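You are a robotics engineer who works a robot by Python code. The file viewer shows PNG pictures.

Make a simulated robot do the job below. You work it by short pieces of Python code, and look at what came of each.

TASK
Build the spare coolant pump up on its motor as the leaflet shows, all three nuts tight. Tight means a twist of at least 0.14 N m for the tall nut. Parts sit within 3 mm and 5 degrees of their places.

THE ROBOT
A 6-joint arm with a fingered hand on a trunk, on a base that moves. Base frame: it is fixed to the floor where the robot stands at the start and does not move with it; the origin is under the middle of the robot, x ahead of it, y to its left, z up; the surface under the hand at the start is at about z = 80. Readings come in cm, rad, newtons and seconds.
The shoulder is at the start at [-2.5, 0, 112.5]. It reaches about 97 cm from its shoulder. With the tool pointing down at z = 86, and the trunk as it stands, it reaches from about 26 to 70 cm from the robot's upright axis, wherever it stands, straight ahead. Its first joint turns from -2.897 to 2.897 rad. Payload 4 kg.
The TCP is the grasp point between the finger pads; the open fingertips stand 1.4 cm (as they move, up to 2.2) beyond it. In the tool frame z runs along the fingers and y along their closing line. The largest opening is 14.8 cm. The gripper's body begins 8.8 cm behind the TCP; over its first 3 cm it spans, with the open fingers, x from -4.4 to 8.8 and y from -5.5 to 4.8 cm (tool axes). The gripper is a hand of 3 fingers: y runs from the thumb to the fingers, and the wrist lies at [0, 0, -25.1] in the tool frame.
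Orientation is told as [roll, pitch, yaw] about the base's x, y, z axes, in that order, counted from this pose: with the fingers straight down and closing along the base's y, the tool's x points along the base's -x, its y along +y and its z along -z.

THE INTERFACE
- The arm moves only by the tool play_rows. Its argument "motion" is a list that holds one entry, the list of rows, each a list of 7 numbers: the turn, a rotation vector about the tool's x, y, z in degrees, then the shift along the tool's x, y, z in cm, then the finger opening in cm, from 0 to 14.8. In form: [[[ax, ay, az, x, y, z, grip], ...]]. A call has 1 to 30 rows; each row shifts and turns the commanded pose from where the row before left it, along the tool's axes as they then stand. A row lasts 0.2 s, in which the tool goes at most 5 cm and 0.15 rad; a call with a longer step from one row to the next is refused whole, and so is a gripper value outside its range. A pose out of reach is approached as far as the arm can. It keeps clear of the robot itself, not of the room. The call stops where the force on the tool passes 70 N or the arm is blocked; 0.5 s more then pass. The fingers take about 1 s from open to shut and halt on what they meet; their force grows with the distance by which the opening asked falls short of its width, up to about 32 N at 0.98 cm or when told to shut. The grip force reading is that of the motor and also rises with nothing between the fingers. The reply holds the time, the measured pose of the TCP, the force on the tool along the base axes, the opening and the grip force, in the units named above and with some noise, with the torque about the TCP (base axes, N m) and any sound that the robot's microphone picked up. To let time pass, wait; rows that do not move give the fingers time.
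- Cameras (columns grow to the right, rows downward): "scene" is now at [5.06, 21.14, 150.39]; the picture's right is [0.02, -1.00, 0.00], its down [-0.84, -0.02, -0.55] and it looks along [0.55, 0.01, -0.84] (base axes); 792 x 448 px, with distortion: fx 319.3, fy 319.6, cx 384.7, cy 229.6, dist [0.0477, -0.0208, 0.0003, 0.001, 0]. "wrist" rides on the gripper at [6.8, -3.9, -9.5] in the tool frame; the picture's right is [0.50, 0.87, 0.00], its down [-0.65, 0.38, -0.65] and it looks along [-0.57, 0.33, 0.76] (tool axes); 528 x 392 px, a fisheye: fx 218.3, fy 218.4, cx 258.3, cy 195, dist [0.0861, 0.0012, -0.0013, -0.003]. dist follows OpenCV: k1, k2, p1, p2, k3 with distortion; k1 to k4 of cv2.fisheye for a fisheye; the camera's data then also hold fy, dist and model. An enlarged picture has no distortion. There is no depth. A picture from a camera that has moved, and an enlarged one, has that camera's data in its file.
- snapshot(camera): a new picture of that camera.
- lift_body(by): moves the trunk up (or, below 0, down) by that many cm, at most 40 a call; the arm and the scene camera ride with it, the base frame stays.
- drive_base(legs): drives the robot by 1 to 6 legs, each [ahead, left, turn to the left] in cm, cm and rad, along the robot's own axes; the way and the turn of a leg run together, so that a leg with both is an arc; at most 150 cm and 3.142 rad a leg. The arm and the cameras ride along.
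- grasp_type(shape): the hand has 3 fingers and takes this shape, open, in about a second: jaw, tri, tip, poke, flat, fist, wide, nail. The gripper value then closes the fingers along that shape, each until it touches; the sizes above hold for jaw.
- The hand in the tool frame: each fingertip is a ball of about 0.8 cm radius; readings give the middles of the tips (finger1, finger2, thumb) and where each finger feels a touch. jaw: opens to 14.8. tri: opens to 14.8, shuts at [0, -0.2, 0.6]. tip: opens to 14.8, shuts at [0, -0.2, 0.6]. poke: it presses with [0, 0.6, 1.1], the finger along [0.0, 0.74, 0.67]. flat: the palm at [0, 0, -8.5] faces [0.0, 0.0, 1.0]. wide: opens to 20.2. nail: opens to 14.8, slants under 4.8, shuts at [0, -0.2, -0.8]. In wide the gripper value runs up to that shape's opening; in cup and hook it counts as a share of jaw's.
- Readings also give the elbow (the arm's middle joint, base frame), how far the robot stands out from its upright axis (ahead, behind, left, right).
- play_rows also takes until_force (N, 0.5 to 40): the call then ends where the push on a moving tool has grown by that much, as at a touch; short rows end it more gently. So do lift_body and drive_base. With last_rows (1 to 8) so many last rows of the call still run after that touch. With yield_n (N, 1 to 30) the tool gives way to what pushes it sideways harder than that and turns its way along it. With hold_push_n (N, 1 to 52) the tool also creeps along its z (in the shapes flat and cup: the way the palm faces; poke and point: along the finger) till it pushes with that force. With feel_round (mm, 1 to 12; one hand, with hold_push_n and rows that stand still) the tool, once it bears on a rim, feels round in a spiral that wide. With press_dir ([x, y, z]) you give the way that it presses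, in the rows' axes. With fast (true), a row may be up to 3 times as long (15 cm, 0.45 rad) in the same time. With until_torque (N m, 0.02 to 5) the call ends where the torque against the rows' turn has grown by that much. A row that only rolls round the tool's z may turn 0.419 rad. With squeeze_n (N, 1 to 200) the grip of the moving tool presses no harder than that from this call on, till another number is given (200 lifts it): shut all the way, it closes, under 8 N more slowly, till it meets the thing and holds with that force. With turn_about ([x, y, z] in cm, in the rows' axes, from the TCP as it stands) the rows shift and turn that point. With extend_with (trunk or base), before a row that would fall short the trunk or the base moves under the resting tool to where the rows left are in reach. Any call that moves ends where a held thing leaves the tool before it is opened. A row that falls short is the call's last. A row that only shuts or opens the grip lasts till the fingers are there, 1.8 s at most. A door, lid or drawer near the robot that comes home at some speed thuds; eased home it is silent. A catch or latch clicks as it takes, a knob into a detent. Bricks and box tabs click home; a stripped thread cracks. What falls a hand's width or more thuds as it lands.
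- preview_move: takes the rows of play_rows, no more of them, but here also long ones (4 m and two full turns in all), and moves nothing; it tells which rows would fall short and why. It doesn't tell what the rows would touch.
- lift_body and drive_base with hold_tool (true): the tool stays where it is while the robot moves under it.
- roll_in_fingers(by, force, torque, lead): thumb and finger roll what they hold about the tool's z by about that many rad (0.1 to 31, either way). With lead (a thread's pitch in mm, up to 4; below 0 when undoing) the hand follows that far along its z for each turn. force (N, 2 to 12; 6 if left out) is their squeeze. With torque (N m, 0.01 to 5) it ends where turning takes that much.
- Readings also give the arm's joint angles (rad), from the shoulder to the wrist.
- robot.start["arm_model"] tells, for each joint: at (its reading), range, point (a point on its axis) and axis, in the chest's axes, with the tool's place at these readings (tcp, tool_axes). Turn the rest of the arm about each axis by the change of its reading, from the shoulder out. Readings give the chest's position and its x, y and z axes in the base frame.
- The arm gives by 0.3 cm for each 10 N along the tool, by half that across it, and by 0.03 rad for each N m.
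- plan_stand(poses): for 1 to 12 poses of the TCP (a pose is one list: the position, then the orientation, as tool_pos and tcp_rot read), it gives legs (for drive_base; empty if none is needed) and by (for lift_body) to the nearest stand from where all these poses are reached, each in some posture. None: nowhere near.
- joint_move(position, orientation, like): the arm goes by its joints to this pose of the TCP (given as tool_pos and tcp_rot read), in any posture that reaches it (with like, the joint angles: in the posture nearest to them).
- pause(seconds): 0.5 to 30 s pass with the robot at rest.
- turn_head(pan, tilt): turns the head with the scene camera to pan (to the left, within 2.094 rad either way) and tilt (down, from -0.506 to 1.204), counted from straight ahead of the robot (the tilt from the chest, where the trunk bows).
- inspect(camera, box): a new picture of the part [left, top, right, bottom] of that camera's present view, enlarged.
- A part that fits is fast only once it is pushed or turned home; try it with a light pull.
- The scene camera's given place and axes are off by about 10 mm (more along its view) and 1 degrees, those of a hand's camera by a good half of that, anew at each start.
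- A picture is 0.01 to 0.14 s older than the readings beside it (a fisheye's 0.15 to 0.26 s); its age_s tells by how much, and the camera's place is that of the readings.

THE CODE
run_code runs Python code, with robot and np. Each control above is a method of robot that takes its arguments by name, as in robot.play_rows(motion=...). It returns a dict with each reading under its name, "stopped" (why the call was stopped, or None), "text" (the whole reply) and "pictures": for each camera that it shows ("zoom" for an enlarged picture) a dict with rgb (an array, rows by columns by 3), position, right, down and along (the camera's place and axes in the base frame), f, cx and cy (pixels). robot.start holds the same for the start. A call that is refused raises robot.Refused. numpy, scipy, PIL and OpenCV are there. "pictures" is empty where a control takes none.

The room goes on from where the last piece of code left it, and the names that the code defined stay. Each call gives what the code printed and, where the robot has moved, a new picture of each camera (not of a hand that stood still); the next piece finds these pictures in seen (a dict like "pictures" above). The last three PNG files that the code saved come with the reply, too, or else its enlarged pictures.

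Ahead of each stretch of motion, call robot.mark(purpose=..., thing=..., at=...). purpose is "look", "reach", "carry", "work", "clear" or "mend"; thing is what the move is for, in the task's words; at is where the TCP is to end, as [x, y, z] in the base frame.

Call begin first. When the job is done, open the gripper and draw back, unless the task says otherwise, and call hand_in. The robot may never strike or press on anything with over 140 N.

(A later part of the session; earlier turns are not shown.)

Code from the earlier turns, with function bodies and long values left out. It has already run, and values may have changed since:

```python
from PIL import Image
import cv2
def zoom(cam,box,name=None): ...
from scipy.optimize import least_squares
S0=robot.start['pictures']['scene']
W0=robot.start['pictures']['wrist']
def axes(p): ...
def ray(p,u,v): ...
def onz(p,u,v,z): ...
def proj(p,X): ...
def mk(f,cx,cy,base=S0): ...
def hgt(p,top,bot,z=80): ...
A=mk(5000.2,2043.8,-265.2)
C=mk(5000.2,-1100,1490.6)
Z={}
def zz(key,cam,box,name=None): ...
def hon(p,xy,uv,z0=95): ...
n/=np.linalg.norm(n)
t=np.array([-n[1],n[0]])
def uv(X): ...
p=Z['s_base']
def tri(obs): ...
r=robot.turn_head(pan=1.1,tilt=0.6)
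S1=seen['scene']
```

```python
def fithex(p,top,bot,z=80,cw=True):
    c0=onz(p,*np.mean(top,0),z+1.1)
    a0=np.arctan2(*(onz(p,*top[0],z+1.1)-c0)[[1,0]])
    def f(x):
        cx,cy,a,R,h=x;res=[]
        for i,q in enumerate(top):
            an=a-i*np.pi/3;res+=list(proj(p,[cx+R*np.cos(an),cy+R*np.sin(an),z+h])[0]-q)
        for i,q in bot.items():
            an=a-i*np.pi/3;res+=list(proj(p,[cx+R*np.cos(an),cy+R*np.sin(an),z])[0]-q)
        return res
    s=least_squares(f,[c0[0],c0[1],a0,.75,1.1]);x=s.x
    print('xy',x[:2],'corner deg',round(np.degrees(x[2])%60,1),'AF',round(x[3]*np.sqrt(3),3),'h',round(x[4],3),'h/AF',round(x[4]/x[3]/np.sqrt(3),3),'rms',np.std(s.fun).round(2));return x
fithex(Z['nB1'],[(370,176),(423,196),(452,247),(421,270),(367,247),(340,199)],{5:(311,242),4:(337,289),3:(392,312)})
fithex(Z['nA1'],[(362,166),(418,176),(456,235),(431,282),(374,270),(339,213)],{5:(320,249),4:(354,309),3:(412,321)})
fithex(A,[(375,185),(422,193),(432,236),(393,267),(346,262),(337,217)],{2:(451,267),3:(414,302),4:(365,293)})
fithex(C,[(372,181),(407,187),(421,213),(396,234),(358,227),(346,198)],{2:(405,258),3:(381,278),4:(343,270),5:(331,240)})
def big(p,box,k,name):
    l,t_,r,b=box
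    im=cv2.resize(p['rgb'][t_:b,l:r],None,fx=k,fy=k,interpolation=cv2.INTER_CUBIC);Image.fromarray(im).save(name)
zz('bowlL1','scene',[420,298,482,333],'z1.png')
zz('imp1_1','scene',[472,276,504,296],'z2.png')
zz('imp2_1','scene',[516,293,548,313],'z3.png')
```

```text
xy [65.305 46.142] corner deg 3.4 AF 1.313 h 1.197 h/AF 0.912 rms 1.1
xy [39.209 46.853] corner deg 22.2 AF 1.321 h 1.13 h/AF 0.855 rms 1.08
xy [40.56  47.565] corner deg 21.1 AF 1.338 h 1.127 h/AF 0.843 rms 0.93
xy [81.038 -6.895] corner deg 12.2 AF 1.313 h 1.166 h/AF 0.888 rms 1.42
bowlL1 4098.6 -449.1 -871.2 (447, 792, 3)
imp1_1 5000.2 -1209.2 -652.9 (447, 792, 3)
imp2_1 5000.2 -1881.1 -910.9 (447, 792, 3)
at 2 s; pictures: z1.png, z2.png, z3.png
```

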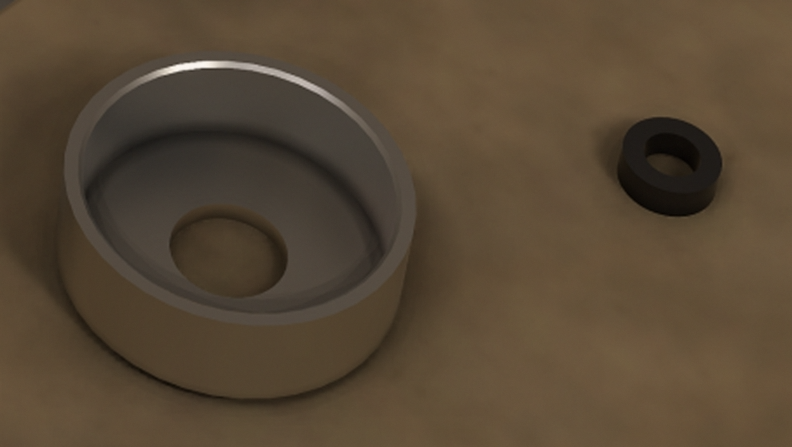

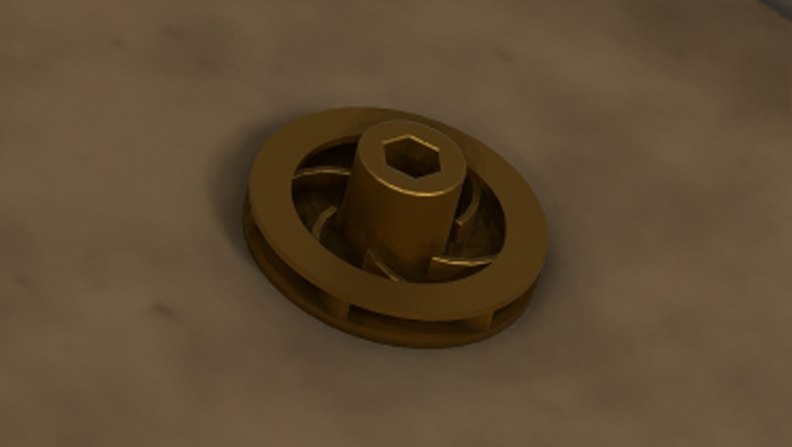

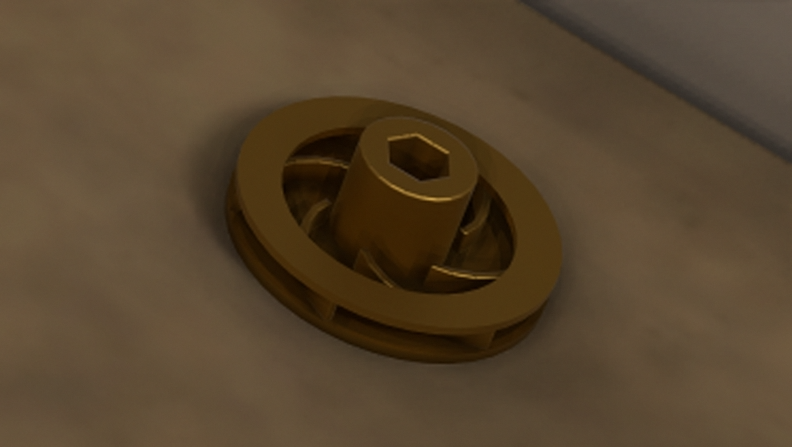

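```python
pl=zoom('wrist',[222,172,368,298])
Z['leafW']=pl
Image.fromarray(pl['rgb']).save('z1.png')
# leaflet plane from first scene zoom
im=np.array(Image.open('002_zoom.png').convert('RGB')); print(im.shape)
import os;print(os.listdir('.'))
w9=zoom('wrist',[268,236,288,256]);w11=zoom('wrist',[338,211,358,231])
Image.fromarray(np.hstack([w9['rgb'][::-1,::-1],w11['rgb'][::-1,::-1]])).save('z2.png')
```

```text
Traceback (most recent call last):
  File "code16", line 5, in <module>
    im=np.array(Image.open('002_zoom.png').convert('RGB')); print(im.shape)
                ~~~~~~~~~~^^^^^^^^^^^^^^^^
FileNotFoundError: [Errno 2] No such file or directory: '002_zoom.png'
at 2 s; pictures: z1.png
```

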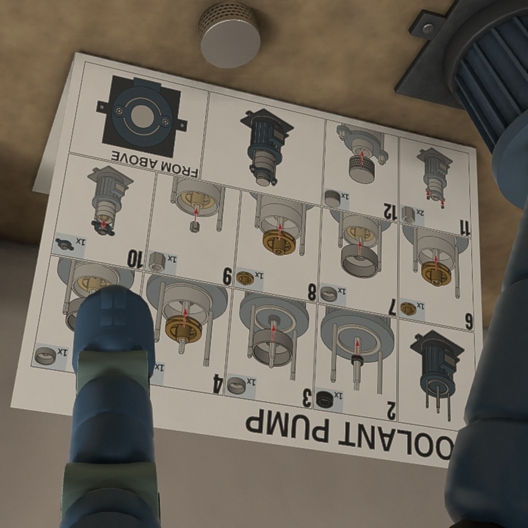

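```python
W1=seen['wrist']
def wbox(p,uvz,half,base):
    d=ray(p,*uvz);q=proj(base,np.array(base['position'])+d*50)[0]
    return [int(round(q[0]-half)),int(round(q[1]-half)),int(round(q[0]+half)),int(round(q[1]+half))]
w9=zoom('wrist',wbox(pl,(162,260),8,W1));w11=zoom('wrist',wbox(pl,(414,214),8,W1))
Image.fromarray(np.hstack([w9['rgb'][::-1,::-1],w11['rgb'][::-1,::-1]])).save('z2.png')
print(w9['f'],w11['f'])
```

```text
1969.7 1969.7
at 2 s; pictures: z2.png
```

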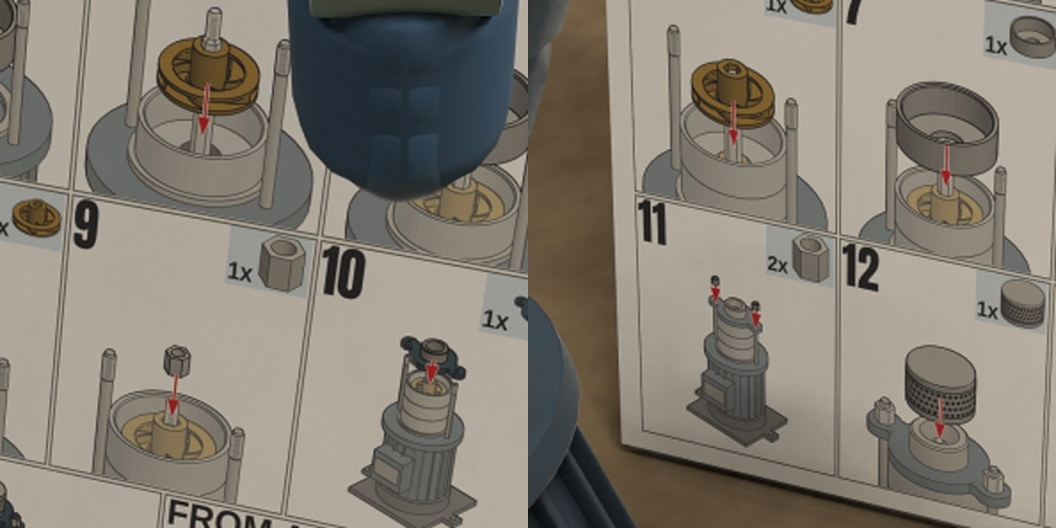

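```python
lib=r'''
import numpy as np, cv2
from PIL import Image
from scipy.optimize import least_squares
from scipy.spatial.transform import Rotation as Rot
CAL={'scene':np.zeros(6),'wrist':np.zeros(6)}
def tag(p,cam,base=None):
    p=dict(p);p['cam']=cam
    b=base if base is not None else p
    A=np.array([b['right'],b['down'],b['along']],float);U,_,Vt=np.linalg.svd(A);p['A0']=U@Vt
    return p
def fix(p,cal=None):
    """picture with the mount correction applied"""
    c=(cal or CAL)[p['cam']];A0=p['A0']
    Rw=Rot.from_rotvec(c[3:]@A0).as_matrix()
    A=np.array([p['right'],p['down'],p['along']],float);U,_,Vt=np.linalg.svd(A);A=U@Vt@Rw.T
    q=dict(p);q['position']=np.array(p['position'])+c[:3]@A0;q['right'],q['down'],q['along']=A
    return q
'''
exec(lib)
TZ=80.0
def ortho(p,x0,x1,y0,y1,res,z=None):
    z=TZ if z is None else z
    xs=np.arange(x0,x1,res);ys=np.arange(y0,y1,res)
    X,Y=np.meshgrid(xs,ys,indexing='ij');P=np.c_[X.ravel(),Y.ravel(),np.full(X.size,z)]
    c=(P-p['position'])@axes(p).T
    q=projf(p,c).reshape(len(xs),len(ys),2).astype(np.float32)
    ok=(c[:,2]>0.25*np.linalg.norm(c,axis=1)).reshape(X.shape)&(q[...,0]>1)&(q[...,0]<p['rgb'].shape[1]-2)&(q[...,1]>1)&(q[...,1]<p['rgb'].shape[0]-2)
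    im=cv2.remap(p['rgb'],q[...,0],q[...,1],cv2.INTER_CUBIC);im[~ok]=0
    return im,ok,xs,ys
def projf(p,c):
    z=np.maximum(c[:,2],1e-6);x=c[:,0]/z;y=c[:,1]/z;d=p.get('dist')
    if d is not None:
        if 'fish' in str(p.get('model')):
            r=np.hypot(c[:,0],c[:,1]);th=np.arctan2(r,c[:,2]);td=th*(1+d[0]*th**2+d[1]*th**4+d[2]*th**6+d[3]*th**8)
            x=c[:,0]/np.maximum(r,1e-9)*td;y=c[:,1]/np.maximum(r,1e-9)*td
        else:
            r2=np.minimum(x*x+y*y,3.0);k=1+d[0]*r2+d[1]*r2**2+d[4]*r2**3
            x,y=x*k+2*d[2]*x*y+d[3]*(r2+2*x*x),y*k+d[2]*(r2+2*y*y)+2*d[3]*x*y
    return np.c_[p['cx']+p['f']*x,p['cy']+p.get('fy',p['f'])*y]
def proj(p,X):
    X=np.atleast_2d(np.array(X,float));return projf(p,(X-np.array(p['position']))@axes(p).T)
S0=tag(S0,'scene');S1=tag(S1,'scene');W0=tag(W0,'wrist')
print([repr(x) for x in S0['right']],[repr(x) for x in S0['position']],S0['dist'].tolist(),W0['dist'].tolist())
ims=[ortho(fix(p),10,100,-50,100,0.2)[0][::-1,::-1] for p in (S0,S1,W0)]
Image.fromarray(np.vstack(ims)).save('z1.png')
```

```text
['np.float64(0.0182)', 'np.float64(-0.9998)', 'np.float64(0.0)'] ['np.float64(5.06)', 'np.float64(21.14)', 'np.float64(150.39)'] [0.0477, -0.0208, 0.0003, 0.001, 0.0] [0.0861, 0.0012, -0.0013, -0.003]
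at 2 s; pictures: z1.png
```

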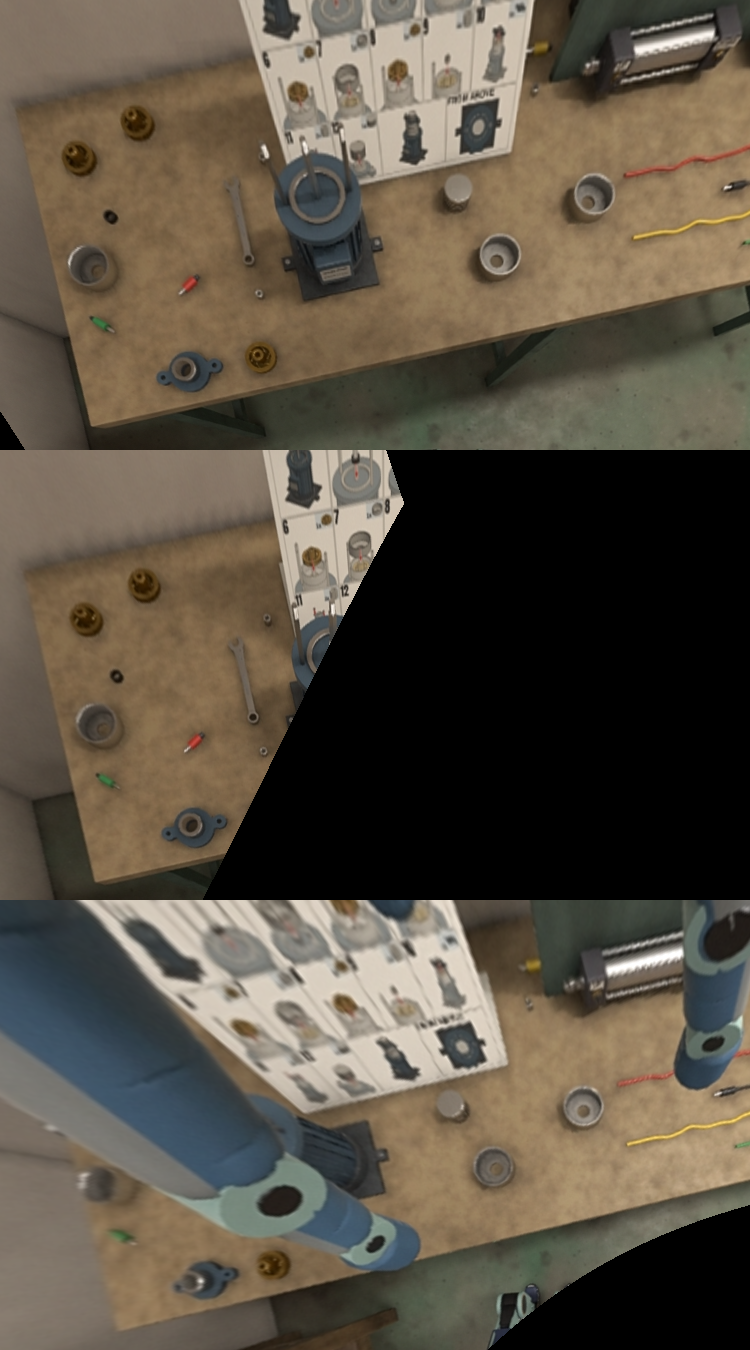

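```python
def tablemask(im):
    f=cv2.GaussianBlur(im.astype(np.float32),(0,0),0.8);s=f.sum(2)+1e-3
    r=f[...,0]/s;g=f[...,1]/s;b=f[...,2]/s
    m=(r>0.395)&(r<0.49)&(b>0.17)&(b<0.275)&(g>0.31)&(g<0.36)&(s>90)
    return cv2.erode(m.astype(np.uint8),np.ones((5,5),np.uint8))>0
def prep(im,ok,res):
    m=tablemask(im)&ok;g=np.log(im.astype(np.float32).mean(2)+5);mf=m.astype(np.float32)
    def bl(s): return cv2.GaussianBlur(g*mf,(0,0),s)/np.maximum(cv2.GaussianBlur(mf,(0,0),s),1e-3)
    return ((bl(max(0.7,0.18/res))-bl(1.5/res))*mf).astype(np.float32),m
def matchpair(pa,pb,reg=(10,100,-50,100),res=0.2,half=3.6,srch=4.0,step=3.0,thr=0.72):
    fa,fb=fix(pa),fix(pb)
    ia,oa,xs,ys=ortho(fa,*reg,res);ib,ob,_,_=ortho(fb,*reg,res)
    ga,ma=prep(ia,oa,res);gb,mb=prep(ib,ob,res)
    h=int(half/res);s=int(srch/res);out=[]
    for i in range(h+s,len(xs)-h-s,int(step/res)):
        for j in range(h+s,len(ys)-h-s,int(step/res)):
            if ma[i-h:i+h+1,j-h:j+h+1].mean()<0.85 or mb[i-h:i+h+1,j-h:j+h+1].mean()<0.6: continue
            c=cv2.matchTemplate(gb[i-h-s:i+h+s+1,j-h-s:j+h+s+1],ga[i-h:i+h+1,j-h:j+h+1],cv2.TM_CCOEFF_NORMED)
            a,b=np.unravel_index(c.argmax(),c.shape)
            if c[a,b]<thr or min(a,b)==0 or max(a,b)==2*s: continue
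            da=(c[a-1,b]-c[a+1,b])/(2*(c[a-1,b]-2*c[a,b]+c[a+1,b]));db=(c[a,b-1]-c[a,b+1])/(2*(c[a,b-1]-2*c[a,b]+c[a,b+1]))
            Xa=[xs[i],ys[j],TZ];Xb=[xs[i]+(a-s+da)*res,ys[j]+(b-s+db)*res,TZ]
            out.append((rayc(fa,Xa),rayc(fb,Xb)))
    return dict(a=pa,b=pb,ra=np.array([o[0] for o in out]),rb=np.array([o[1] for o in out]))
def rayc(p,X):
    c=axes(p)@(np.array(X)-p['position']);return c/np.linalg.norm(c)
def hit(p,rc,z):
    d=rc@axes(p);return p['position']+d*((z-p['position'][2])/d[:,2])[:,None]
PAIRS=[];KNOWN=[];TIES=[]
def solve(zprior=(80,0.3),verbose=True,sig=0.12):
    global TZ
    def f(x):
        cal={'scene':x[:6],'wrist':x[6:12]};z=x[12]
        res=[x[:3]/[0.7,0.7,1.0],x[3:6]/0.014,x[6:9]/[0.4,0.4,0.6],x[9:12]/0.008,[(z-zprior[0])/zprior[1]]]
        for P in PAIRS:
            if len(P['ra'])==0: continue
            d=(hit(fix(P['a'],cal),P['ra'],z)-hit(fix(P['b'],cal),P['rb'],z))[:,:2]
            res.append(d.ravel()/P.get('sig',sig)/max(1,np.sqrt(len(d)/25)))
        for p,q,X,s in KNOWN:
            fp=fix(p,cal);res.append(np.cross(ray(fp,*q),np.array(X)-fp['position'])/s)
        for obs,s in TIES:
            fo=[(fix(p,cal),q) for p,q in obs];X,_=tri(fo)
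            for fp,q in fo: res.append(np.cross(ray(fp,*q),X-fp['position'])/s)
        return np.concatenate(res)
    s=least_squares(f,np.r_[CAL['scene'],CAL['wrist'],TZ],loss='soft_l1',x_scale=np.r_[[1]*3,[.01]*3,[1]*3,[.01]*3,1])
    CAL['scene']=s.x[:6];CAL['wrist']=s.x[6:12];TZ=s.x[12]
    sd=np.sqrt(np.diag(np.linalg.inv(s.jac.T@s.jac)))
    if verbose:
        print('scene',s.x[:3],np.degrees(s.x[3:6]),'sd',sd[:3],np.degrees(sd[3:6]));print('wrist',s.x[6:9],np.degrees(s.x[9:12]),'sd',sd[6:9],np.degrees(sd[9:12]));print('TZ',TZ,sd[12])
        for P in PAIRS:
            if len(P['ra'])==0: print('empty');continue
            d=(hit(fix(P['a']),P['ra'],TZ)-hit(fix(P['b']),P['rb'],TZ))[:,:2];print(len(d),'med err',np.median(np.linalg.norm(d,axis=1)).round(3),'mean',np.median(d,0))
        for p,q,X,s_ in KNOWN:
            fp=fix(p);print('known',np.linalg.norm(np.cross(ray(fp,*q),np.array(X)-fp['position'])).round(3),end='; ')
        for obs,s_ in TIES: print('tie',tri([(fix(p),q) for p,q in obs]))
PAIRS=[matchpair(S0,S1),matchpair(S0,W0)];solve()
PAIRS=[matchpair(S0,S1,srch=1.2),matchpair(S0,W0,srch=1.2)];solve()
```

```text
scene [-0.262  0.361  1.635] [-0.696  0.132 -0.714] sd [0.18  0.347 0.271] [0.146 0.27  0.275]
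wrist [ 0.2    0.688 -0.348] [0.003 0.127 0.464] sd [0.416 0.516 0.363] [0.286 0.239 0.287]
TZ 79.9664663804507 0.29127088213550323
159 med err 0.045 mean [ 0.012 -0.01 ]
124 med err 0.063 mean [-0.015  0.005]
scene [-0.24   0.359  1.607] [-0.717  0.185 -0.658] sd [0.174 0.338 0.262] [0.147 0.273 0.278]
wrist [ 0.162  0.903 -0.355] [0.311 0.063 0.55 ] sd [0.401 0.514 0.363] [0.278 0.237 0.284]
TZ 79.94995876550648 0.29479913217189596
146 med err 0.034 mean [ 0.007 -0.001]
146 med err 0.055 mean [-0.013  0.013]
at 2 s; pictures: none, as the robot has not moved
```

```python
def Rtool(rot):
    return Rot.from_euler('xyz',rot).as_matrix()@np.diag([-1.,1,-1])
def tipsW(r): return np.array(r['tool_pos'])+np.array(r['fingertips'])@Rtool(r['tcp_rot']).T
def shot(cam): 
    return tag(robot.snapshot(camera=cam)['pictures'][cam],cam)
def zoomat(cam,X,half,base):
    q=proj(fix(base),X)[0];hx=half*(792/448 if cam=='scene' else 1)
    H,W=base['rgb'].shape[:2]
    box=[int(max(0,round(q[0]-hx))),int(max(0,round(q[1]-half))),int(min(W,round(q[0]+hx))),int(min(H,round(q[1]+half)))]
    return tag(zoom(cam,box),cam,base)
def circ(c,r,n=72,R=None):
    a=np.linspace(0,2*np.pi,n+1);P=np.c_[r*np.cos(a),r*np.sin(a),0*a]
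    return np.array(c)+(P if R is None else P@R.T)
def ball(p,c,r):
    d=np.array(c)-p['position'];d/=np.linalg.norm(d);e=np.cross(d,[0.3,0.5,0.1]);e/=np.linalg.norm(e)
    return circ(c,r,R=np.c_[e,np.cross(d,e),d])
def draw(p,curves,k=1,cols=None,dots=False):
    im=np.ascontiguousarray(p['rgb'].copy())
    if k!=1: im=cv2.resize(im,None,fx=k,fy=k,interpolation=cv2.INTER_CUBIC)
    for i,c in enumerate(curves):
        q=(proj(p,c)+0.5)*k-0.5;col=(cols[i] if cols else (0,255,0))
        if dots or len(q)==1:
            for x in q: cv2.circle(im,tuple(np.round(x*16).astype(int)),16,col,-1,cv2.LINE_AA,4)
        else: cv2.polylines(im,[np.round(q*16).astype(np.int32)],False,col,1,cv2.LINE_AA,4)
    return im
def save(im,name): Image.fromarray(im).save(name)
T=tipsW(robot.start);ims=[]
for X in T:
    p=zoomat('wrist',X,35,W0);fp=fix(p);ims.append(draw(fp,[ball(fp,X,0.8),[X]]))
save(np.hstack(ims),'z1.png')
fp=fix(S0);save(draw(fp,[ball(fp,X,0.8) for X in T],k=4)[0:760,2300:],'z2.png')
for nm,(u,v) in dict(seal=(179.5,209.5),bowlL=(150,243),imp1=(172,178),imp2=(220,161),imp3=(268,313),cover=(199,326),bowlM=(470,242),bowlR=(532,206),strainer=(433,202),corner=(81,379),cornerb=(142,150),edge=(790,241)).items():
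    X=onz(fp,u,v,TZ+(0.6 if 'cor' not in nm and nm!='edge' else 0));print(nm,X,uv(X))
```

```text
seal [53.343 75.012 80.55 ] [67.8 62.3]
bowlL [43.291 78.306 80.55 ] [58.7 67.6]
imp1 [63.813 80.851 80.55 ] [79.3 65.8]
imp2 [70.697 69.861 80.55 ] [83.7 53.6]
imp3 [26.887 46.458 80.55 ] [36.  39.8]
cover [23.863 60.078 80.55 ] [35.9 53.8]
bowlM [45.939  0.773 80.55 ] [45.1 -8.8]
bowlR [ 57.5   -16.775  80.55 ] [ 52.7 -28.4]
strainer [58.037  9.211 80.55 ] [58.7 -3.1]
corner [13.558 79.323 79.95 ] [29.8 74.8]
cornerb [74.642 93.909 79.95 ] [92.6 76.3]
edge [ 49.16  -77.957  79.95 ] [ 31.8 -86.5]
at 2 s; pictures: z1.png, z2.png
```

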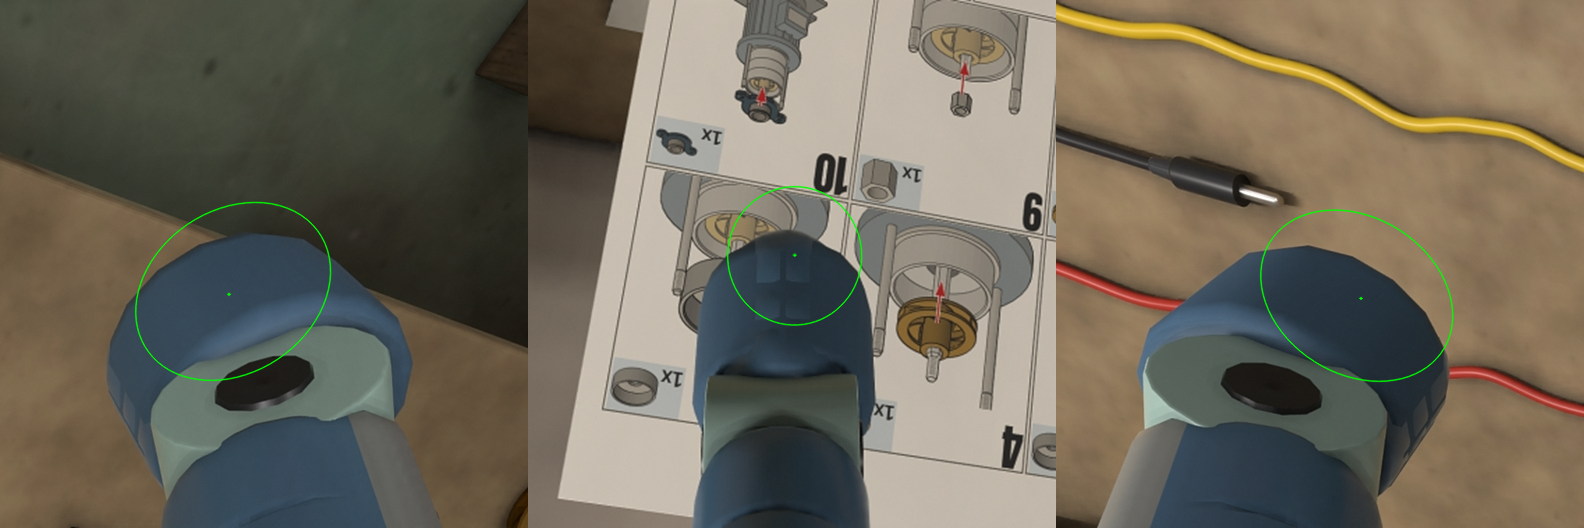

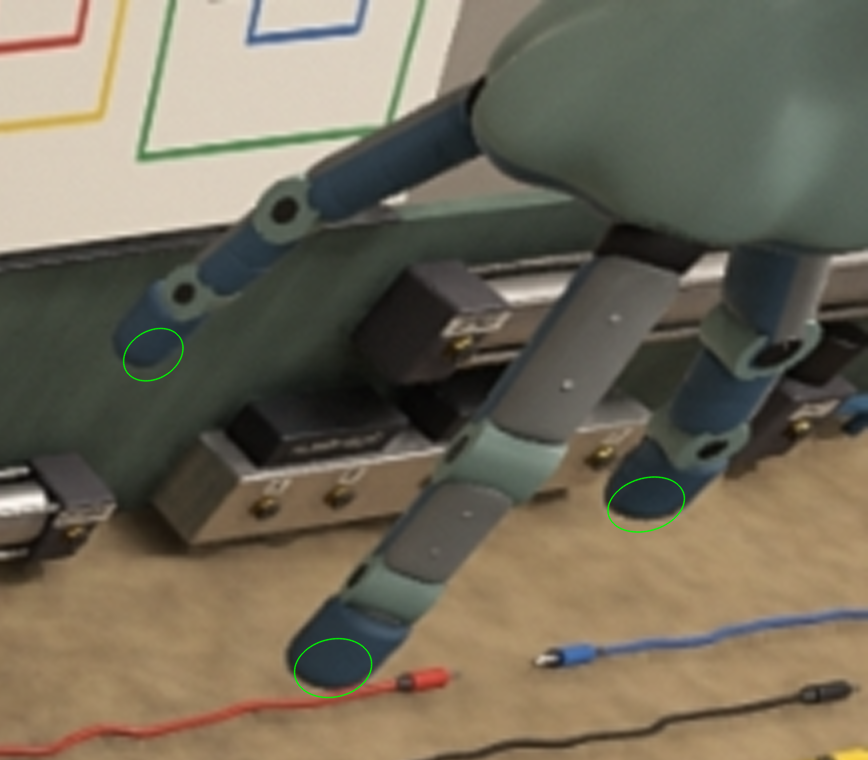

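```python
robot.mark(purpose="reach",thing="seal ring",at=[47.3,32.4,122.8])
r=robot.drive_base(legs=[[8.4,45.0,0]]);print(r['text'])
r=robot.turn_head(pan=-0.3,tilt=1.0);print(r['text'])
```

```text
t: 6.4
tool_pos: [47.63, 31.6, 122.74]
tcp_rot: [-0.001, 0.001, -0.01]
ft_force: [0.4, 0.4, 0.5]
torque: [0.03, 0.0, -0.02]
opening: 14.78
finger_force: 0.0
shape: jaw
fingertips: [[7.12, 4.13, 0.59], [-7.12, 4.12, 0.63], [0.02, -8.18, 0.6]]
joint angles: [0.332, -0.002, 0.0, 1.593, 0.044, 1.424, -1.906]
elbow: [15.19, 43.19, 148.89]
trunk travel left (down, up): [-27.4, 4.2]
robot x, y, heading: [8.86, 44.35, -0.013]
stands out: [47.2, 27.8, 40.5, 26.0]
chest position: [3.51, 44.4, 112.88]
chest axes: [[0.9911, -0.0107, -0.1327], [0.0108, 0.9999, -0.0002], [0.1327, -0.0012, 0.9912]]
head pan, tilt: [1.101, 0.6]
t: 8.3
tool_pos: [47.65, 31.59, 122.73]
tcp_rot: [-0.001, 0.001, -0.01]
ft_force: [0.3, -1.0, -0.3]
torque: [-0.02, -0.02, -0.01]
opening: 14.78
finger_force: 0.2
shape: jaw
fingertips: [[7.12, 4.13, 0.59], [-7.12, 4.12, 0.63], [0.02, -8.18, 0.6]]
joint angles: [0.332, -0.002, 0.0, 1.593, 0.044, 1.424, -1.906]
elbow: [15.19, 43.19, 148.89]
trunk travel left (down, up): [-27.4, 4.2]
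robot x, y, heading: [8.87, 44.37, -0.013]
stands out: [47.2, 27.8, 35.0, 26.0]
chest position: [3.53, 44.4, 112.88]
chest axes: [[0.9911, -0.0106, -0.1329], [0.0107, 0.9999, 0.0], [0.1328, -0.0014, 0.9911]]
head pan, tilt: [-0.298, 1.0]
at 8 s; pictures: scene, wrist
```

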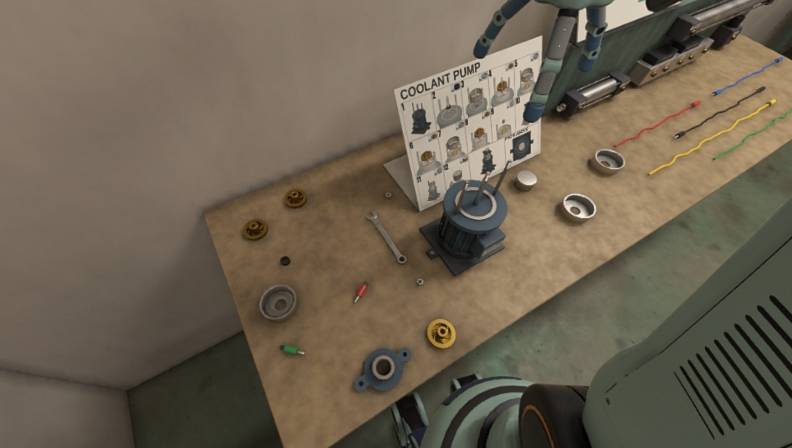

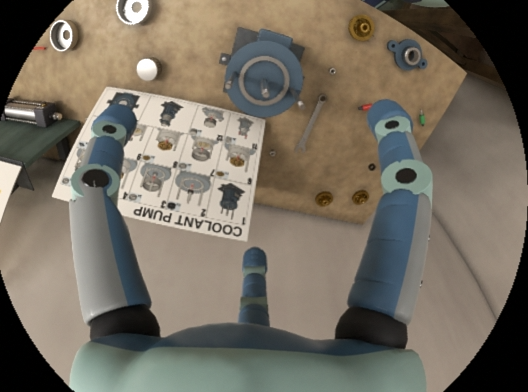

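```python
R2=r
S2=tag(seen['scene'],'scene');W2=tag(seen['wrist'],'wrist')
PAIRS=[matchpair(S0,S1,srch=1.2),matchpair(S0,W0,srch=1.2),matchpair(S0,S2,srch=2.4),matchpair(S2,W2,srch=2.4),matchpair(W0,W2,srch=2.4),matchpair(S1,W2,srch=2.4)];solve()
Z['w2m']=zoomat('wrist',[47.3,32.8,100],48,W2);save(cv2.resize(Z['w2m']['rgb'],None,fx=2,fy=2,interpolation=cv2.INTER_CUBIC),'z1.png')
Z['s2m']=zoomat('scene',[47.3,32.8,99],38,S2);save(cv2.resize(Z['s2m']['rgb'],None,fx=2,fy=2,interpolation=cv2.INTER_CUBIC),'z2.png')
```

```text
scene [-0.311  0.492  1.625] [-0.774  0.341 -0.535] sd [0.074 0.161 0.148] [0.053 0.034 0.022]
wrist [ 0.518  0.672 -0.689] [ 0.259 -0.088  0.579] sd [0.075 0.154 0.167] [0.073 0.033 0.029]
TZ 80.22120179861915 0.22010120026887253
147 med err 0.033 mean [0.007 0.009]
150 med err 0.087 mean [-0.04   0.011]
276 med err 0.051 mean [-0.003 -0.001]
140 med err 0.079 mean [0.002 0.016]
36 med err 0.115 mean [ 0.018 -0.038]
110 med err 0.069 mean [0.002 0.012]
at 8 s; pictures: z1.png, z2.png
```

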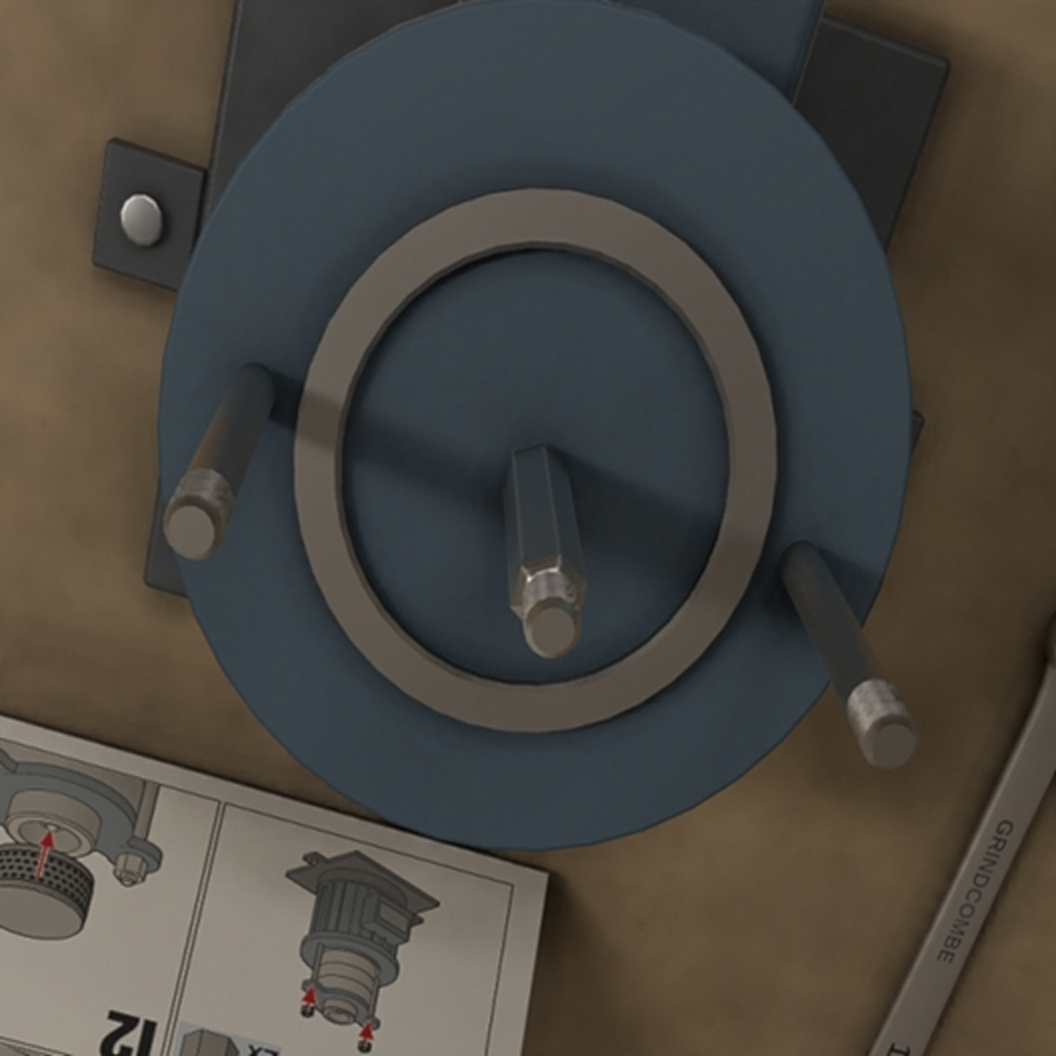

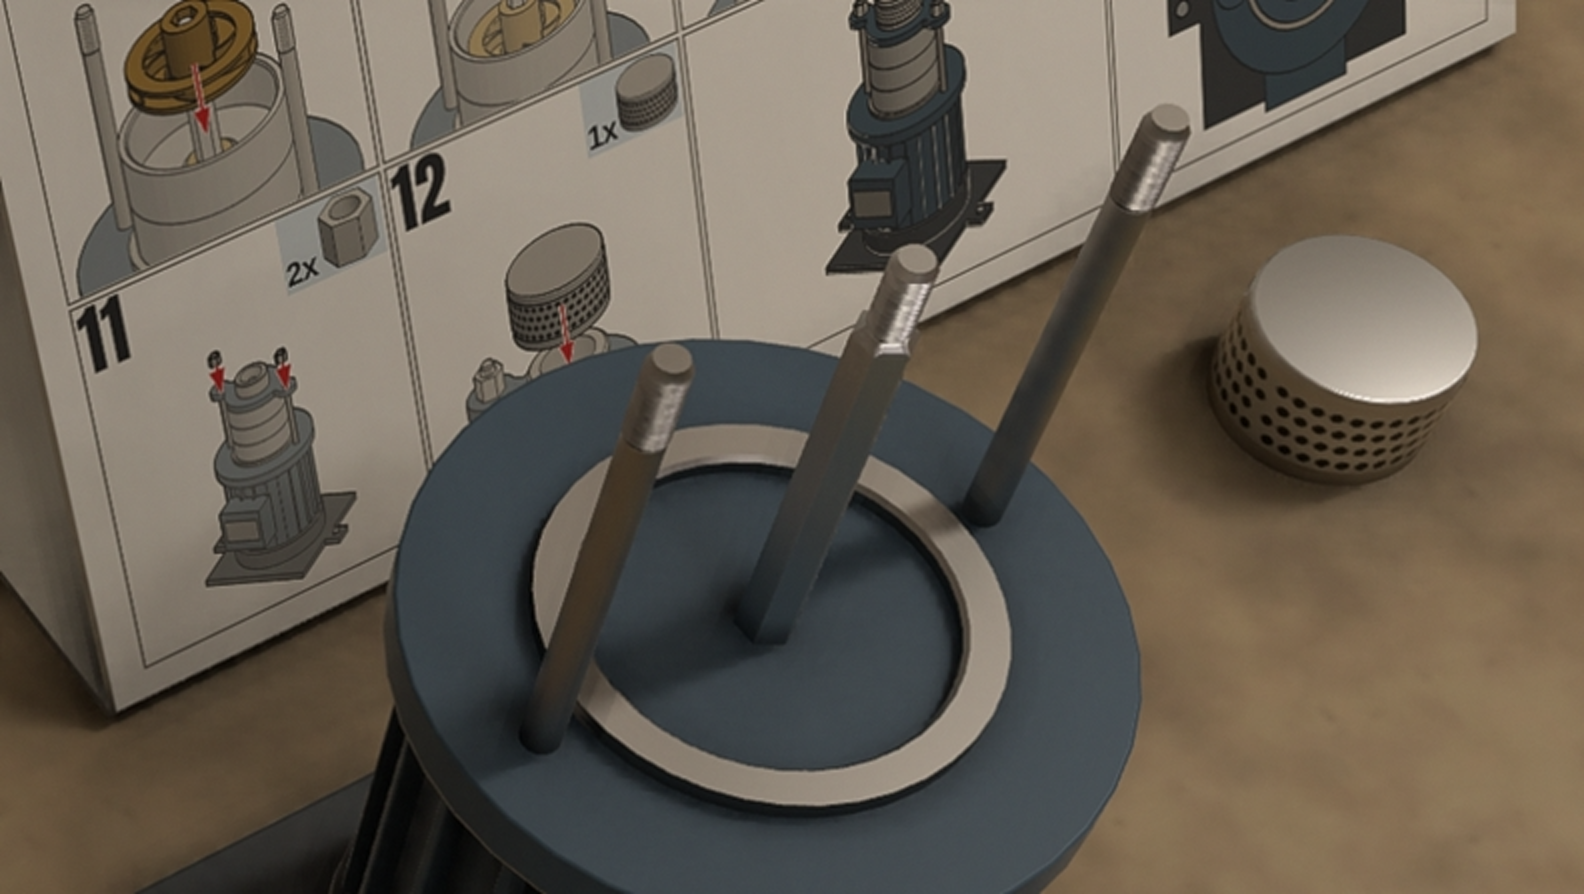

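```python
def h2(q,k=2): return ((q[0]+0.5)/k-0.5,(q[1]+0.5)/k-0.5)
for k_ in ('m_top','m_shaft','m_base'): Z[k_]=tag(Z[k_],'scene',S0)
w,s=Z['w2m'],Z['s2m']
TIES=[([(w,h2((551,630))),(s,h2((914,262))),(Z['m_shaft'],(344,45))],0.04),
      ([(w,h2((890,742))),(s,h2((671,360))),(Z['m_shaft'],(35,66))],0.04),
      ([(w,h2((189,527))),(s,h2((1170,119)))],0.04),
      ([(w,h2((802,566))),(s,h2((540,736))),(Z['m_top'],(251,273))],0.08),
      ([(w,h2((254,388))),(s,h2((982,509))),(Z['m_top'],(567,226))],0.08),
      ([(w,h2((140,217))),(Z['m_base'],(692,85))],0.05)]
solve()
Z['w2s']=zoomat('wrist',[47.3,32.8,101],14,W2);save(cv2.resize(Z['w2s']['rgb'],None,fx=2,fy=2,interpolation=cv2.INTER_CUBIC),'z1.png')
Z['s2seal']=zoomat('scene',[53.3,75,80.5],8,S2);save(Z['s2seal']['rgb'],'z2.png')
Z['s2bowl']=zoomat('scene',[43.3,78.3,81.3],22,S2);save(Z['s2bowl']['rgb'],'z3.png')
```

```text
scene [-0.387  0.439  1.63 ] [-0.814  0.383 -0.54 ] sd [0.07  0.159 0.143] [0.052 0.033 0.021]
wrist [ 0.498  0.6   -0.711] [ 0.202 -0.096  0.581] sd [0.067 0.14  0.162] [0.057 0.029 0.028]
TZ 80.19212111459265 0.21407493943087258
147 med err 0.042 mean [0.009 0.022]
150 med err 0.092 mean [-0.032  0.036]
276 med err 0.059 mean [-0.01   0.017]
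140 med err 0.095 mean [0.014 0.05 ]
36 med err 0.112 mean [0.029 0.003]
110 med err 0.062 mean [-0.001  0.023]
tie (array([ 46.736,  32.662, 104.218]), [0.07, 0.02, 0.06])
tie (array([ 45.589,  37.513, 104.802]), [0.07, 0.0, 0.06])
tie (array([ 47.794,  27.806, 104.861]), [0.02, 0.02])
tie (array([45.597, 37.557, 94.806]), [0.16, 0.05, 0.12])
tie (array([47.862, 27.752, 94.702]), [0.12, 0.06, 0.09])
tie (array([48.756, 24.162, 81.023]), [0.06, 0.06])
at 8 s; pictures: z1.png, z2.png, z3.png
```

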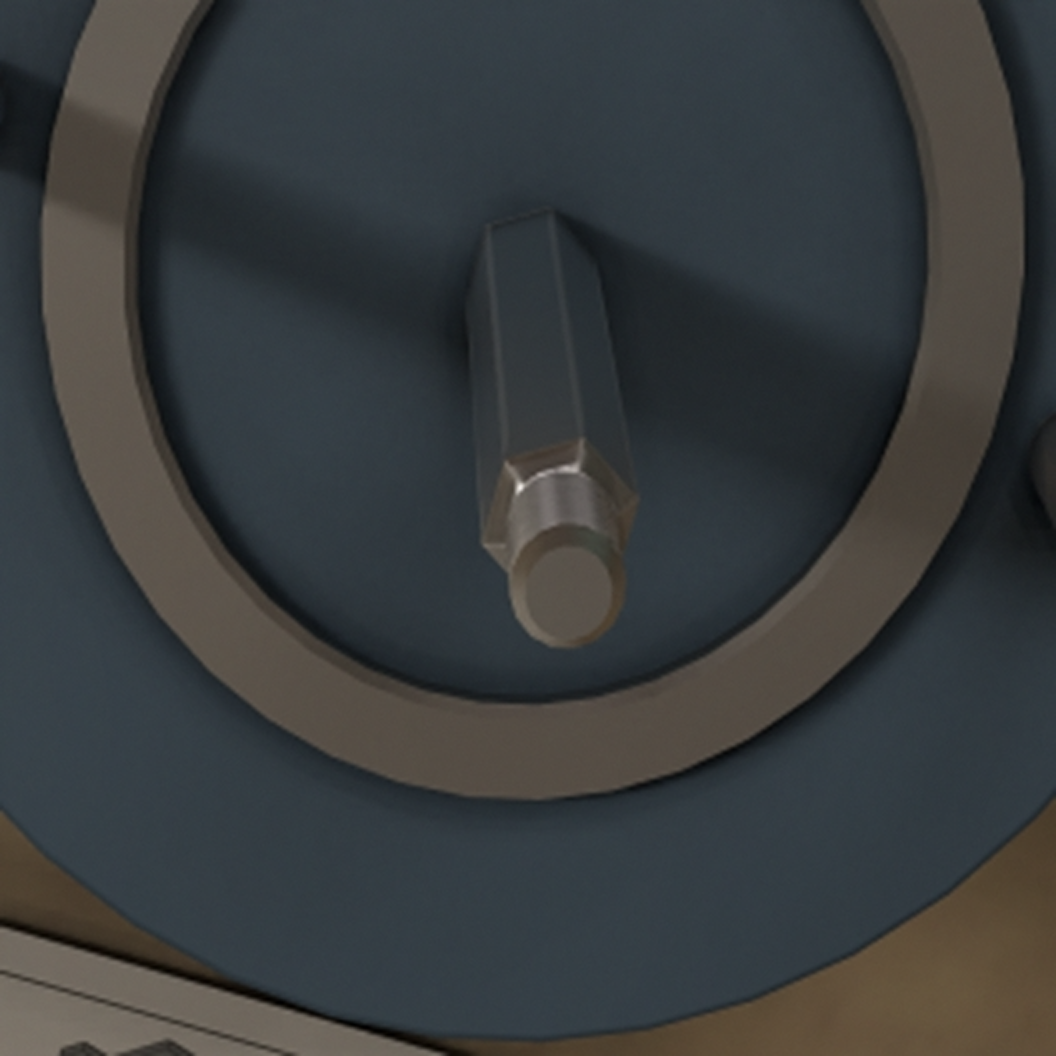

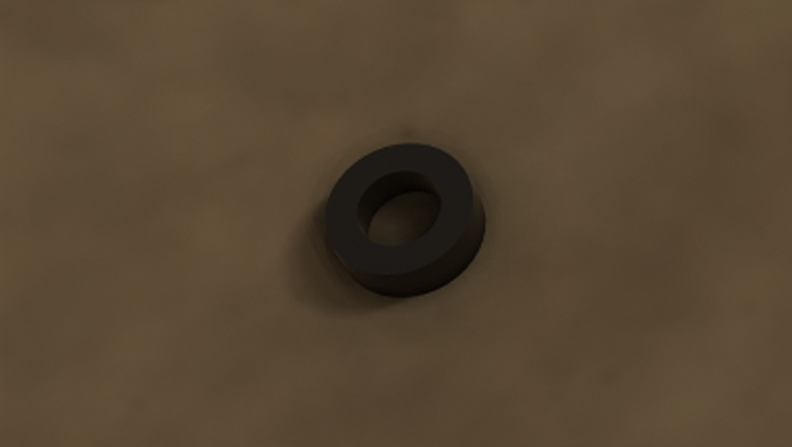

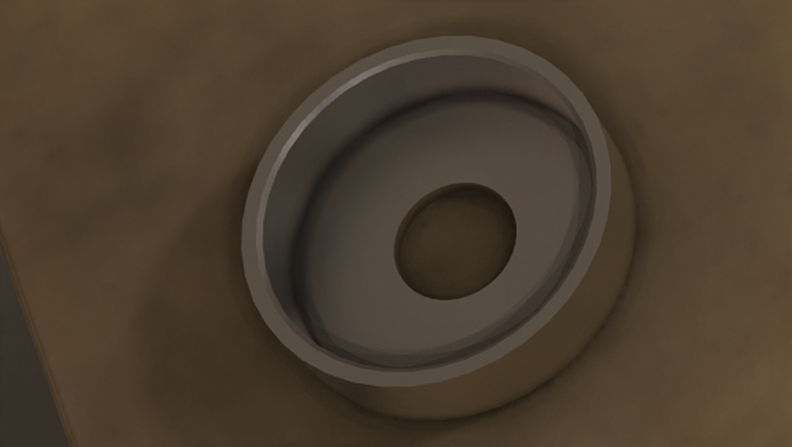

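```python
from scipy.ndimage import map_coordinates, gaussian_filter
def cres(p,pts,c,r):
    pts=np.atleast_2d(pts);out=[]
    q=proj(p,circ(c,r,360))
    for x in pts:
        d=np.linalg.norm(q[:-1]-x,axis=1);i=d.argmin();t_=q[i+1]-q[i-1 if i else -2];nn=np.array([t_[1],-t_[0]])/np.linalg.norm(t_)
        out.append((x-q[i])@nn)
    return out
def snap(p,c,r,w=4,n=60,sel=None,R=None,sg=1.0):
    P=circ(c,r,n,R)[:-1];q=proj(p,P);t_=np.roll(q,-1,0)-np.roll(q,1,0);nn=np.c_[t_[:,1],-t_[:,0]];nn/=np.linalg.norm(nn,axis=1)[:,None]
    im=gaussian_filter(p['rgb'].astype(float),(sg,sg,0));s=np.arange(-w,w+.01,0.25);out=[];st=[]
    for i in range(n):
        if sel is not None and not sel(P[i],q[i]): continue
        L=q[i]+s[:,None]*nn[i]
        if L.min()<1 or L[:,0].max()>im.shape[1]-2 or L[:,1].max()>im.shape[0]-2: continue
        v=np.stack([map_coordinates(im[...,k],[L[:,1],L[:,0]],order=1) for k in range(3)],1)
        g=np.linalg.norm(np.gradient(v,axis=0),axis=1);g=np.convolve(g,np.ones(5)/5,'same');j=g.argmax()
        if 2<j<len(s)-3: out.append(L[j]);st.append(g[j])
    return np.array(out)
def fitc(p,sets,x0,model):
    def f(x):
        return np.concatenate([cres(p,pts,c,r) for pts,(c,r) in zip(sets,model(x))])
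    s=least_squares(f,x0,loss='soft_l1',f_scale=0.7,diff_step=None,x_scale=0.1);return s.x,np.median(abs(s.fun))
p=fix(Z['s2seal'])
m=lambda x:[([x[0],x[1],TZ+x[2]],x[3]),([x[0],x[1],TZ+x[2]],x[4]),([x[0],x[1],TZ],x[3])]
x,e=fitc(p,[[(326,218),(406,142),(473,195),(390,274)],[(357,215),(404,170),(442,203),(394,247)],[(400,297),(486,222),(460,275)]],[53,74.6,.7,1,.6],m);print('seal',x,e);SEAL=x
save(draw(p,[circ(*c) for c in m(x)]),'z1.png')
p=fix(Z['s2bowl'])
m=lambda x:[([x[0],x[1],TZ+x[2]],x[3]),([x[0],x[1],TZ+x[2]-.1],x[4]),([x[0],x[1],TZ],x[3]),([x[0],x[1],TZ+.2],x[5])]
x,e=fitc(p,[[(241,245),(460,36),(611,175),(390,387),(310,100)],[(263,245),(460,55),(591,175),(390,366)],[(430,420),(636,215),(570,355)],[(394,250),(465,183),(517,232),(447,300)]],[43,78,2.6,3.5,3.2,1.2],m);print('bowl',x,e);BOWL=x
save(draw(p,[circ(*c) for c in m(x)]),'z2.png')
p=fix(Z['w2m'])
m=lambda x:[([x[0],x[1],95.1],x[2]),([x[0],x[1],95.1],x[3]),([x[0],x[1],94.75],x[4])]
x=[46.72,32.66,4.25,3.45,6.7]
for w_ in (6,3): x,e=fitc(p,[snap(p,*c,w=w_) for c in m(x)],x,m)
print('ring',x,e)
p=fix(Z['w2s'])
top=[h2(q) for q in [(505,462),(584,437),(638,499)]]+[h2((483,543))];idx=[0,1,2,5]
bot=[h2((486,223)),h2((552,207))]
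def f(x):
    res=[]
    for i,q in zip(idx,top):
        an=x[2]-i*np.pi/3;res+=list(proj(p,[x[0]+x[3]*np.cos(an),x[1]+x[3]*np.sin(an),x[4]])[0]-q)
    for i,q in enumerate(bot):
        an=x[2]-i*np.pi/3;res+=list(proj(p,[x[0]+x[3]*np.cos(an),x[1]+x[3]*np.sin(an),94.75])[0]-q)
    return res
s=least_squares(f,[46.7,32.66,3.9,.58,102.2]);print(s.x,np.degrees(s.x[2])%60,s.x[3]*3**.5,s.fun)
```

```text
seal [53.19  74.799  0.802  1.091  0.634] 0.26711823045180516
bowl [42.98  77.28   2.426  3.797  3.38   1.298] 0.4612339906785457
ring [46.748 32.735  4.203  3.43   6.592] 0.743102946249645
[ 46.737  32.765   4.424   0.569 102.486] 13.449068646260827 0.9860690599870335 [ 0.321 -1.054 -0.08   0.318  0.118  0.446  0.23   0.221  0.013  0.8   -0.72  -0.71 ]
at 8 s; pictures: z1.png, z2.png
```

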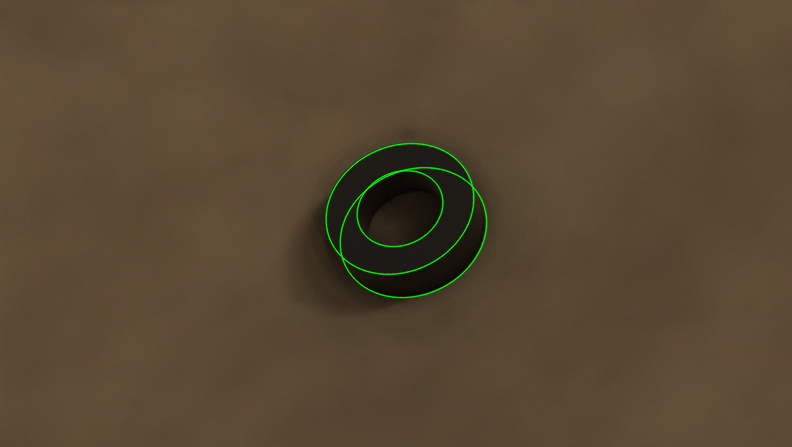

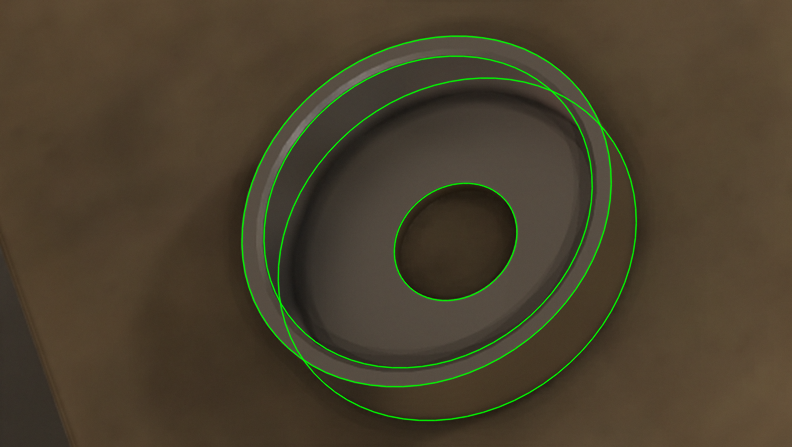

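```python
from scipy.spatial.transform import Slerp
AX=np.array([46.73,32.70]);MY=np.radians(12.7)
ST={'r':R2}
def note(r,show=True):
    ST['r']=r
    if show:
        keys=['t','tool_pos','tcp_rot','ft_force','torque','opening','finger_force','fingertips','joint angles']
        skip=('elbow','trunk travel','robot x','stands out','chest','head pan','shape')
        print(' | '.join(l for l in r['text'].split('\n') if not l.startswith(skip)))
    return r
def cur(): r=ST['r'];return np.array(r['tool_pos'],float),Rtool(r['tcp_rot'])
def Ry(deg): return Rtool([0,0,np.radians(deg)])
def mkrows(wps,g0=None,v=4.2,acc=1.3,blend=6.0,start=None,w=0.13,vend=0.5):
    """wps: list of (pos,R or None,grip or None); rounded corners, eased ends"""
    p0,R0=start or cur();g0=ST.get('g',14.8) if g0 is None else g0
    P=[p0];Rs=[R0];G=[g0]
    for p,R,g in wps: P.append(np.array(p,float));Rs.append(Rs[-1] if R is None else R);G.append(G[-1] if g is None else g)
    P=np.array(P);n_=len(P)-1;L=np.linalg.norm(np.diff(P,axis=0),axis=1)
    sl=Slerp(np.arange(n_+1),Rot.from_matrix(np.array(Rs)))
    S=np.linspace(0,n_,400*n_+1);Q=np.stack([np.interp(S,np.arange(n_+1),P[:,k]) for k in range(3)],1)
    for i in range(1,n_):
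        if min(L[i-1],L[i])<1e-3: continue
        b=min(blend,0.48*L[i-1],0.48*L[i]);s0=i-b/L[i-1];s1=i+b/L[i]
        A_=P[i]+(P[i-1]-P[i])*b/L[i-1];B_=P[i]+(P[i+1]-P[i])*b/L[i];m=(S>=s0)&(S<=s1)
        t_=np.interp(S[m],[s0,i,s1],[0,.5,1])[:,None];Q[m]=(1-t_)**2*A_+2*t_*(1-t_)*P[i]+t_**2*B_
    RR=sl(S);dr=(RR[:-1].inv()*RR[1:]).magnitude();gg=np.interp(S,np.arange(n_+1),G)
    ds=np.maximum(np.maximum(np.linalg.norm(np.diff(Q,axis=0),axis=1),dr*v/w),1e-7);cs=np.r_[0,np.cumsum(ds)];D=cs[-1]
    N=1
    while True:
        st=np.minimum(np.minimum(acc*(np.arange(N)+0.7),acc*(np.arange(N)[::-1]+vend)),v)
        if st.sum()>=D: break
        N+=1
    si=np.interp(np.cumsum(st)/st.sum()*D,cs,S);rows=[];pp,Rp=p0,R0
    for s_ in si:
        p=np.array([np.interp(s_,S,Q[:,k]) for k in range(3)]);R=sl([min(s_,n_)]).as_matrix()[0]
        rows.append([*np.degrees(Rot.from_matrix(Rp.T@R).as_rotvec()),*(Rp.T@(p-pp)),float(np.interp(s_,S,gg))]);pp,Rp=p,R
    return [[round(float(x),4) for x in r] for r in rows]
def play(rows,show=True,**kw):
    for i in range(0,len(rows),30):
        r=robot.play_rows(motion=[rows[i:i+30]],**kw);ST['g']=rows[min(i+29,len(rows)-1)][6];note(r,show and i+30>=len(rows) or bool(r['stopped']))
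        if r['stopped']: break
    return r
def go(wps,show=True,opt={},**kw): return play(mkrows(wps,**kw),show,**opt)
def prev(wps,**kw):
    rows=mkrows(wps,**kw);print(len(rows),robot.preview_move(motion=[rows[:30]])['text'])
robot.mark(purpose="reach",thing="seal ring",at=[53.2,74.8,80.6])
r=note(robot.grasp_type(shape='nail'));ST['g']=14.8
prev([([51,62,110],None,None),([53.2,74.8,86],Ry(42.7),3.4)])
print(np.array([53.2,74.8,86])+np.array(r['fingertips'])@Ry(42.7).T)
```

```text
t: 9.2 | tool_pos: [47.65, 31.59, 122.73] | tcp_rot: [-0.001, 0.001, -0.01] | ft_force: [-0.6, 0.1, 0.5] | torque: [-0.02, 0.01, 0.0] | opening: 14.78 | finger_force: 0.0 | fingertips: [[7.12, 4.13, 0.59], [-7.12, 4.12, 0.63], [0.02, -8.18, 0.6]] | joint angles: [0.332, -0.002, 0.0, 1.593, 0.044, 1.424, -1.906]
18 every row is in reach
fingertips at the last pose, as now bent (base frame): [[45.3, 72.9, 85.5], [55.7, 82.6, 85.5], [58.8, 68.7, 85.5]]
[[45.167 73.007 85.41 ]
 [55.639 82.656 85.37 ]
 [58.733 68.775 85.4  ]]
at 9 s; pictures: scene, wrist
```

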